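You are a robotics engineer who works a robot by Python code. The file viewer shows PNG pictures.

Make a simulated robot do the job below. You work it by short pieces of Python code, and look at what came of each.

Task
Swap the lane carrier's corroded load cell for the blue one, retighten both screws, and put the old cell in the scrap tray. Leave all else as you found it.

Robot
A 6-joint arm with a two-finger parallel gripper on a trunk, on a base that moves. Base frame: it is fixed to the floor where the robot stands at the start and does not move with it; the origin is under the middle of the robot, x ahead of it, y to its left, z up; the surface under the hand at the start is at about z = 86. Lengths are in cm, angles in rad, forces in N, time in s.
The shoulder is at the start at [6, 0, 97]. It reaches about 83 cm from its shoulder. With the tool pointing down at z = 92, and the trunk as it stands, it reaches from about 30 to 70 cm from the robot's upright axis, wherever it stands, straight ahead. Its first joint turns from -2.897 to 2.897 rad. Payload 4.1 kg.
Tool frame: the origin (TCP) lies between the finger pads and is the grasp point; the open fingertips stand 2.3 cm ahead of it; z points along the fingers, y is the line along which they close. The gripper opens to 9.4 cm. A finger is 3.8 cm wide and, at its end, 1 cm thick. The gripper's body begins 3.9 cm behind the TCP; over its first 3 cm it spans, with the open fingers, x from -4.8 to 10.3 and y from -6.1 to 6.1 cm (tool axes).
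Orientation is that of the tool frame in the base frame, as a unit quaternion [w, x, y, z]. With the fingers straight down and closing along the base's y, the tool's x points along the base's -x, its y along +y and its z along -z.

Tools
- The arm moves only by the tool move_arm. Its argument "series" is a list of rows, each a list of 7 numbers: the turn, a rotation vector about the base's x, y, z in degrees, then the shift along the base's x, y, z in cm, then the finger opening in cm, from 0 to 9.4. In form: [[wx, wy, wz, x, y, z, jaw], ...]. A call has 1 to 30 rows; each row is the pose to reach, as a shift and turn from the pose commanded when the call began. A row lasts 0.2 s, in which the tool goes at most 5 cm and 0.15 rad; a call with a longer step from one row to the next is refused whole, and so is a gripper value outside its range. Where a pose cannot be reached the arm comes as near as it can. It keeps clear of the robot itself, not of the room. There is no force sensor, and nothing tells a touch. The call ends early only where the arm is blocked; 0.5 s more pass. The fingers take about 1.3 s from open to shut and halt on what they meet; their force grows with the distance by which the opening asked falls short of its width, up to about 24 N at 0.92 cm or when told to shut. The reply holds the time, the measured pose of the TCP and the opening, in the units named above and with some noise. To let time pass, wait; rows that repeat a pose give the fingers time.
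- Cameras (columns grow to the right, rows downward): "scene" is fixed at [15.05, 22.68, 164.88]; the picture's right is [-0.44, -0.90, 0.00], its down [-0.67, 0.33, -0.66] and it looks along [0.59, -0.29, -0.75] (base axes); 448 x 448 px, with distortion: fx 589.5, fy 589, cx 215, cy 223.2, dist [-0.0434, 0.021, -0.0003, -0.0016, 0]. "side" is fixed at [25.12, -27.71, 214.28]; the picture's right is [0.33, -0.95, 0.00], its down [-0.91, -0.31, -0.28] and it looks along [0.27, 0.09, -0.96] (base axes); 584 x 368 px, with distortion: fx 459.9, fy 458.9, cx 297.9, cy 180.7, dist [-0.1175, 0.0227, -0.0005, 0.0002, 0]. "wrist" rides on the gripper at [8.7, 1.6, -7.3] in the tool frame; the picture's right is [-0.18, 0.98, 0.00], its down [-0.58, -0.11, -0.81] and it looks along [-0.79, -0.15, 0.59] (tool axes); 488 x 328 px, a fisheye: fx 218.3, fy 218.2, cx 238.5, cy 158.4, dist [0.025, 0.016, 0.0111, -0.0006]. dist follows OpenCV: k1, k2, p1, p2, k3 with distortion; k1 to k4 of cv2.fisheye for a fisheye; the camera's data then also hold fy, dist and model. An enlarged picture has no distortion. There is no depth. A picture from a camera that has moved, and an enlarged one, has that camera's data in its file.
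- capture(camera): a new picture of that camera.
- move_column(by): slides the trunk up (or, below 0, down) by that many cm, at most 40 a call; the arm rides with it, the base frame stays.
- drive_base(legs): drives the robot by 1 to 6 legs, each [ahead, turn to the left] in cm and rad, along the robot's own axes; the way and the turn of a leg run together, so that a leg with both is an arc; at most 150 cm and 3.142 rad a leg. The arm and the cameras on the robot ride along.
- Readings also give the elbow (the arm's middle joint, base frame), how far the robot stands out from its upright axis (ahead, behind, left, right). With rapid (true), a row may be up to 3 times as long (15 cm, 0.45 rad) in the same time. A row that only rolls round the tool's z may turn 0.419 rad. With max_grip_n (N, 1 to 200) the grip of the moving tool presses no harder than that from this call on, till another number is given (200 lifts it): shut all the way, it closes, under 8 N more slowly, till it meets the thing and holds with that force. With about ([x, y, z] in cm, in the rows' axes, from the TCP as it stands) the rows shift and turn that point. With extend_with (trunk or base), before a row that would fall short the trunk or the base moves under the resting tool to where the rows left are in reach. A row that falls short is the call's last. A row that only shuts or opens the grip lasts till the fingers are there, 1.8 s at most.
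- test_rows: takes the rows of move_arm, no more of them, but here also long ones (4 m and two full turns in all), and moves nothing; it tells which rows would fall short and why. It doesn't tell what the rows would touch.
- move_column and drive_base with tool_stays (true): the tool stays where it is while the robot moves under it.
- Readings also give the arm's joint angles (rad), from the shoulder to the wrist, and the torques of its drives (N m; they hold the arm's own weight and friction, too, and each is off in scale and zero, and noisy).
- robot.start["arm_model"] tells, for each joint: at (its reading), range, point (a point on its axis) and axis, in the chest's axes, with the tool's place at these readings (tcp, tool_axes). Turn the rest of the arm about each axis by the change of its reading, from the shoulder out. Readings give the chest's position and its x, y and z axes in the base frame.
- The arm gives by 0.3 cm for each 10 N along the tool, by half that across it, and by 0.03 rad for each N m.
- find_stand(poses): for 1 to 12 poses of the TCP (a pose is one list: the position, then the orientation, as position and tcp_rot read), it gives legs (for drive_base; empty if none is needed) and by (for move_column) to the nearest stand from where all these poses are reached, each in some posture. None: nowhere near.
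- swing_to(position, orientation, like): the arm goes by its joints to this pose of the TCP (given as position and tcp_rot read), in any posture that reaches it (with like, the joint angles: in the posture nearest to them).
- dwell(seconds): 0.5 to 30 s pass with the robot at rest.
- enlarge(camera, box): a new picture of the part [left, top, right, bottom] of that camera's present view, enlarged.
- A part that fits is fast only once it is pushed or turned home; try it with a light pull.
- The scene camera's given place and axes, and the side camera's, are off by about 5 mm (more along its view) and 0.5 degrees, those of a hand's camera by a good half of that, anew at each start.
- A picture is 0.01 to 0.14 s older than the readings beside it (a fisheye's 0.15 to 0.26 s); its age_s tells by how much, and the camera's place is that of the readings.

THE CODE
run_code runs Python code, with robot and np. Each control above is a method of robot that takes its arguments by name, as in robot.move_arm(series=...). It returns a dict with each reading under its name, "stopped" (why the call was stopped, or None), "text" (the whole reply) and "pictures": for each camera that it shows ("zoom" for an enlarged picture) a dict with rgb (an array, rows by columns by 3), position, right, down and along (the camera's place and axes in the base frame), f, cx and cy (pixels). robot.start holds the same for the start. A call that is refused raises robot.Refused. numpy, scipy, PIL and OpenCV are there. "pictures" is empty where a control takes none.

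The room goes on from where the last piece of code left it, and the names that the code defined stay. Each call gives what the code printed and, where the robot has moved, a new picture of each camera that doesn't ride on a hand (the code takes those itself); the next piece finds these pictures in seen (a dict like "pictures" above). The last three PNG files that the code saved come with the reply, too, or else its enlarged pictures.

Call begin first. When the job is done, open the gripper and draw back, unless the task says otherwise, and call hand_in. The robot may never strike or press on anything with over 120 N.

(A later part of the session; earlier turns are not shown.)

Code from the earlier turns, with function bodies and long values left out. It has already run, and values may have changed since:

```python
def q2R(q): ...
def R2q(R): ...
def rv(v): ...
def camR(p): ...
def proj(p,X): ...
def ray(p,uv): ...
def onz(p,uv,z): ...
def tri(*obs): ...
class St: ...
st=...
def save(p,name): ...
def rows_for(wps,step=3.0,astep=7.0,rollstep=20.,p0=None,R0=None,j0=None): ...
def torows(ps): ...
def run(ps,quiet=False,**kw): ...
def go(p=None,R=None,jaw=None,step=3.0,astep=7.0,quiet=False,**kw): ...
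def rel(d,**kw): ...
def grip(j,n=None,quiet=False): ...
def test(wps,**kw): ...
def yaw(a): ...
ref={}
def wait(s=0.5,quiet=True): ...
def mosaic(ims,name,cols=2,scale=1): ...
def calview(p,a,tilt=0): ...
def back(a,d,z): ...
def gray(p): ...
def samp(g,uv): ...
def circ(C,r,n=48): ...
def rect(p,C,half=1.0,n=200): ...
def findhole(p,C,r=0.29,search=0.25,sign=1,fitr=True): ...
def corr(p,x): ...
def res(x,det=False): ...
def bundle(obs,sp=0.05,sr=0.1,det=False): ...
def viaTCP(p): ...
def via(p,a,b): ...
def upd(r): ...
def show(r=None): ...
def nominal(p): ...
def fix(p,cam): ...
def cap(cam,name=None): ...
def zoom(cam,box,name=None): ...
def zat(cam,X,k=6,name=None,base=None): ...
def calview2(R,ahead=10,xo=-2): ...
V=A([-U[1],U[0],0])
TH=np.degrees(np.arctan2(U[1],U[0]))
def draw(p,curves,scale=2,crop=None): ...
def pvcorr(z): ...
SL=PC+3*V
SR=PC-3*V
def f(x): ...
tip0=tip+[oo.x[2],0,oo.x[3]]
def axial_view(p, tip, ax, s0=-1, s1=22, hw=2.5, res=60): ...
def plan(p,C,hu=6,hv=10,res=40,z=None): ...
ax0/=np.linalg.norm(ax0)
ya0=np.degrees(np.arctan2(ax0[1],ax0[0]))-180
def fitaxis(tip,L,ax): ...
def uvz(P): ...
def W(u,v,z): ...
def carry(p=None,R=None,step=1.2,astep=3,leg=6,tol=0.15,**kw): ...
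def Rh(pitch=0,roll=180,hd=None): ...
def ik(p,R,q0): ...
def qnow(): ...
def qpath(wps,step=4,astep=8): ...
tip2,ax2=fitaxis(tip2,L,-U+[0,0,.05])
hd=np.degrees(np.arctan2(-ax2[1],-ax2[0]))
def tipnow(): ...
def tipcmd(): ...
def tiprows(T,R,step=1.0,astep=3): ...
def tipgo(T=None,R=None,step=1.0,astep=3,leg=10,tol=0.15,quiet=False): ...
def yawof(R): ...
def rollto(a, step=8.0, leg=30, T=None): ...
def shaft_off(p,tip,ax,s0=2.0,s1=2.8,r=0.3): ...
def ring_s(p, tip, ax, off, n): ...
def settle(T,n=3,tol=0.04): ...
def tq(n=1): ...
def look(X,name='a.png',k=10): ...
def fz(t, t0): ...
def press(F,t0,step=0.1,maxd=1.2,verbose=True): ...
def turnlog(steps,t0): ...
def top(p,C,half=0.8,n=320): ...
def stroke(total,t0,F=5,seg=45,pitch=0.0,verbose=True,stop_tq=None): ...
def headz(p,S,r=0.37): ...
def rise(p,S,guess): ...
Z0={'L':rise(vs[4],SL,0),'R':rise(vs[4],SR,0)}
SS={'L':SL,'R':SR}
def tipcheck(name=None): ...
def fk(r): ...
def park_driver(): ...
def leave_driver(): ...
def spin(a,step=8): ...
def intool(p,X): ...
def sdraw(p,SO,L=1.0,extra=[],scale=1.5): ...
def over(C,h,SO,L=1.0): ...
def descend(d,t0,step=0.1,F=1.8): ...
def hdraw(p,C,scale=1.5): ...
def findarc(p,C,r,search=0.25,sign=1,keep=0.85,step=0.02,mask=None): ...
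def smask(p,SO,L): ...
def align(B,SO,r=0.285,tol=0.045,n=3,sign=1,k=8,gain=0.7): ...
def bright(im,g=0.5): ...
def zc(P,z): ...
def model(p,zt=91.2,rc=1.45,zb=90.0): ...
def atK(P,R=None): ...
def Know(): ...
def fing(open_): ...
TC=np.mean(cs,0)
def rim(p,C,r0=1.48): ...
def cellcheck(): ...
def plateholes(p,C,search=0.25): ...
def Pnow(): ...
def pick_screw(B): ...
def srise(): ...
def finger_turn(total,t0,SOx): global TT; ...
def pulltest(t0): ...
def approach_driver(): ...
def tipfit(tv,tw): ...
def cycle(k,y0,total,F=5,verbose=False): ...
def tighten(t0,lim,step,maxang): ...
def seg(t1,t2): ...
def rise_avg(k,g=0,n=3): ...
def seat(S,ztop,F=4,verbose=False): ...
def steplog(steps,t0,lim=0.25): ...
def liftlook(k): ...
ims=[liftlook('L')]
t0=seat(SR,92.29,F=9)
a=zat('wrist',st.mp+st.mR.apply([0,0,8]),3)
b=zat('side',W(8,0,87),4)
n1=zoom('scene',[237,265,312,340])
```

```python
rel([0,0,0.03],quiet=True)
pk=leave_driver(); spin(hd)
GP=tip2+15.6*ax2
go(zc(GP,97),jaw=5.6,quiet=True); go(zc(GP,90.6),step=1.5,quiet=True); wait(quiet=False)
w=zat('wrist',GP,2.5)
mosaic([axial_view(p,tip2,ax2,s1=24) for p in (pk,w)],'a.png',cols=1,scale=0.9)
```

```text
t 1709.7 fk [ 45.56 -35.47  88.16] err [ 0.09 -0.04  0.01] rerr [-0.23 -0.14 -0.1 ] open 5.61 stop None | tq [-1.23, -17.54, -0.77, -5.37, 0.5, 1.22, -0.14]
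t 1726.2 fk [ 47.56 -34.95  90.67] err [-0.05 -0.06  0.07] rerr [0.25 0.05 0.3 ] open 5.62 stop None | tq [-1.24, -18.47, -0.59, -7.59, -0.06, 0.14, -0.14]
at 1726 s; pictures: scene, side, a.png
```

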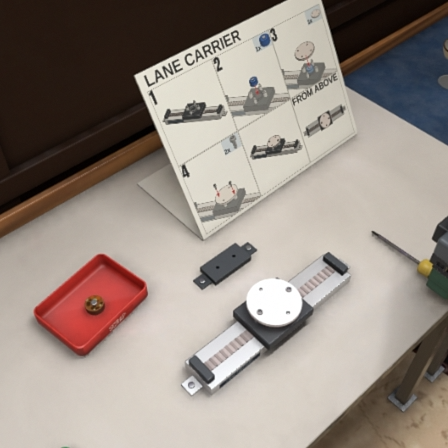

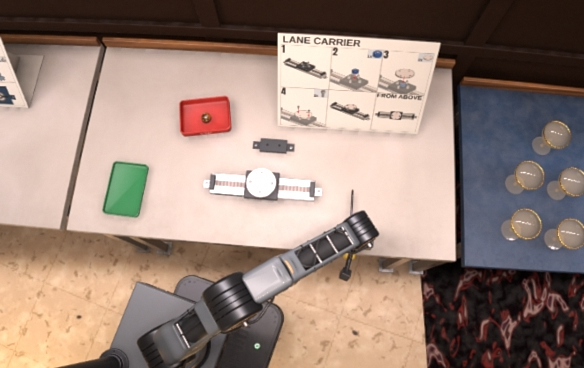

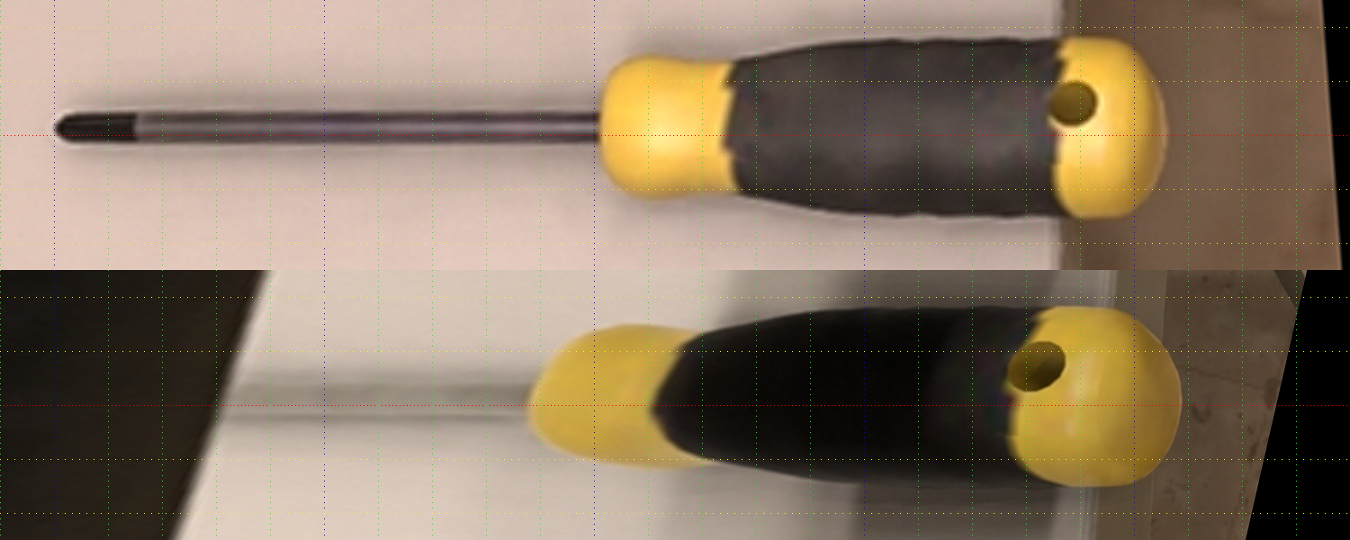

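```python
GP=GP-0.05*V
go(zc(GP,88.7),step=0.6,quiet=True); t0=tq(2); descend(0.3,t0,F=1.0)
grip(0,n=7,quiet=True); wait(); grip(0,n=200,quiet=True); wait(quiet=False); zg=st.mp[2]
rel([0,0,0.8],step=0.3,quiet=True)
carry(W(6.3,0,89.3),step=0.7)
carry(W(6.3,0,89.3),yaw(TH-90))
carry(W(6.3,43,89.3))
GH=tip0+15.6*ax0
carry(zc(GH,89.2),yaw(ya0),step=0.6,astep=2)
go(zc(GH,88.7),step=0.3,quiet=True); t0=tq(2); descend(0.4,t0,F=0.8); print(zg)
a=zat('wrist',st.mp+[0,0,-1],3); save(a,'a.png')
```

```text
z 88.61 cmd 88.60 F 0.2 [-0.02  0.14  0.01  0.    0.   -0.01  0.01] 5.62
z 88.49 cmd 88.50 F 0.1 [-0.05  0.09  0.08 -0.04 -0.   -0.02  0.01] 5.62
z 88.49 cmd 88.40 F 0.2 [-0.09  0.14  0.1  -0.02 -0.   -0.02  0.01] 5.62
t 1735.3 fk [ 47.63 -34.97  88.45] err [ 0.01 -0.04  0.05] rerr [ 0.25 -0.1   0.24] open 3.29 stop None | tq [-1.21, -18.42, -0.77, -7.38, -0.05, 0.16, -0.14]
t 1737.7 fk [ 51.   -34.01  89.24] err [ 0.04  0.1  -0.06] rerr [0.21 0.02 0.3 ] open 3.29 stop None | tq [-0.86, -19.81, -0.75, -7.66, 0.05, 0.09, -0.17]
t 1745.6 fk [ 51.04 -34.02  89.29] err [ 0.09  0.09 -0.01] rerr [-0.26 -0.07 -0.06] open 3.29 stop None | tq [-0.36, -18.99, -0.77, -8.08, 0.0, 0.16, -0.17]
t 1755.2 fk [40.02  7.59 89.3 ] err [-0.09  0.08  0.  ] rerr [ 0.02 -0.08  0.1 ] open 3.29 stop None | tq [-0.76, -9.79, -0.75, -6.79, 0.03, 0.05, -0.17]
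t 1756.7 fk [40.26  8.21 89.19] err [ 0.   -0.05 -0.01] rerr [0.05 0.1  0.13] open 3.29 stop None | tq [-1.29, -9.98, -0.73, -6.91, 0.02, 0.2, -0.17]
z 88.56 cmd 88.60 F -0.1 [-0.03 -0.01 -0.07 -0.06 -0.   -0.01 -0.01] 3.29
z 88.49 cmd 88.50 F 0.4 [-0.01  0.15  0.02  0.08 -0.   -0.01 -0.01] 3.29
z 88.42 cmd 88.40 F 2.1 [0.07 0.65 0.05 0.7  0.05 0.05 0.01] 3.29
88.44795009444422
at 1761 s; pictures: scene, side, a.png
```

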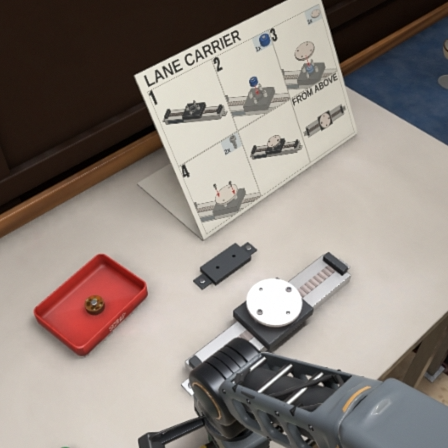

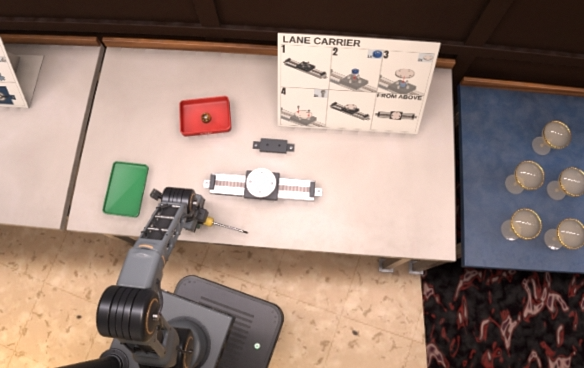

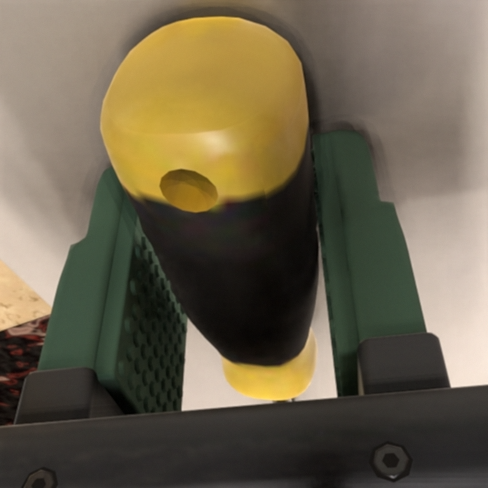

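```python
rel([0,0,0.04],quiet=True); grip(0,n=4,quiet=True); grip(5.6,quiet=True); grip(6.0,n=200,quiet=True)
rel([0,0,4],step=1,quiet=True); go(zc(st.p,106),jaw=9.4,quiet=True)
go([36,-10,113],yaw(-30),quiet=True); go([35,-32,115],yaw(0),quiet=True); wait(3,quiet=False)
f1=cap('scene'); f2=cap('side')
mosaic([ref['scene'],f1,ref['side'],f2],'a.png')
z1=zoom('side',[165,190,262,251]); z2=zoom('side',[213,153,310,214]); z3=zat('scene',TC,3.3); z4=zoom('scene',[237,265,312,340])
mosaic([ref['side_drv'],z1,ref['side_plate'],z2,z3,z4],'b.png')
```

```text
t 1774.1 fk [ 34.96 -31.94 114.87] err [-0.04  0.06 -0.13] rerr [-0.15  0.02  0.11] open 9.4 stop None | tq [-1.21, -12.07, -0.78, -7.66, -0.08, 0.16, -0.15]
at 1774 s; pictures: scene, side, a.png, b.png
```

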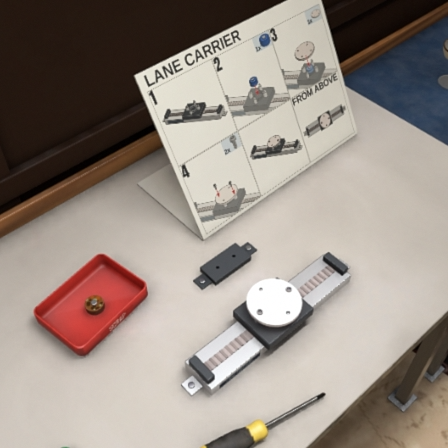

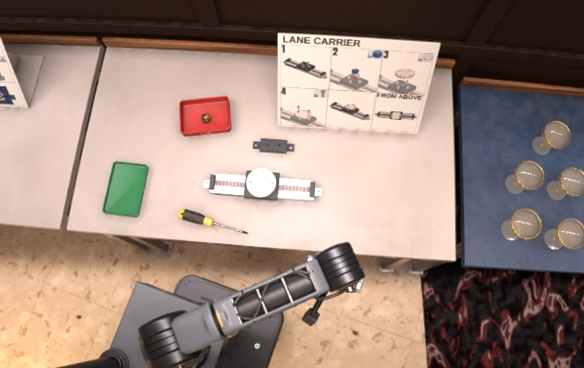

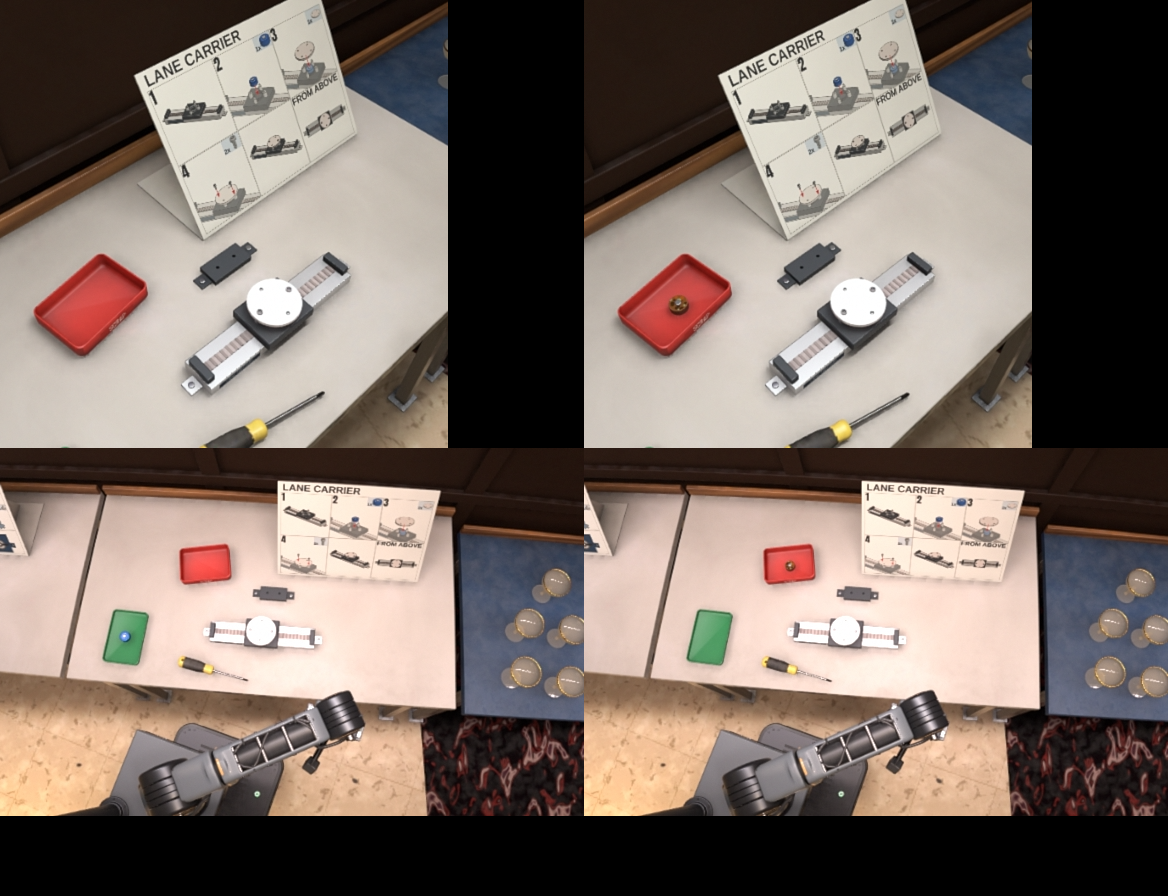

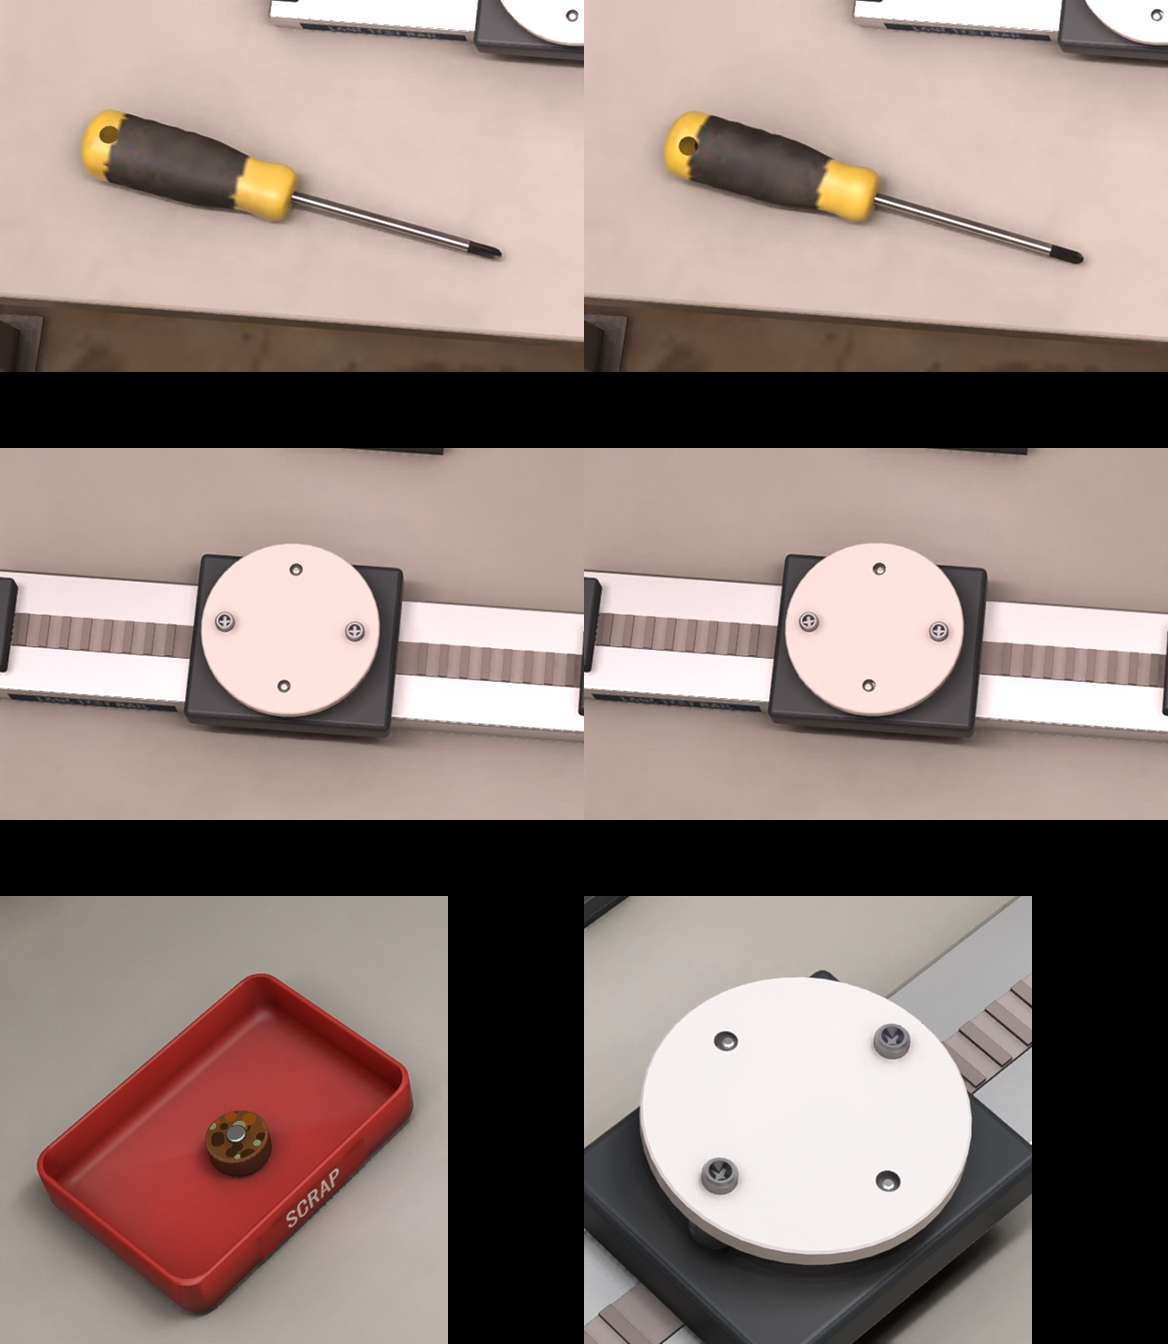

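Request:
hand_in()

```text
Handed in.
```

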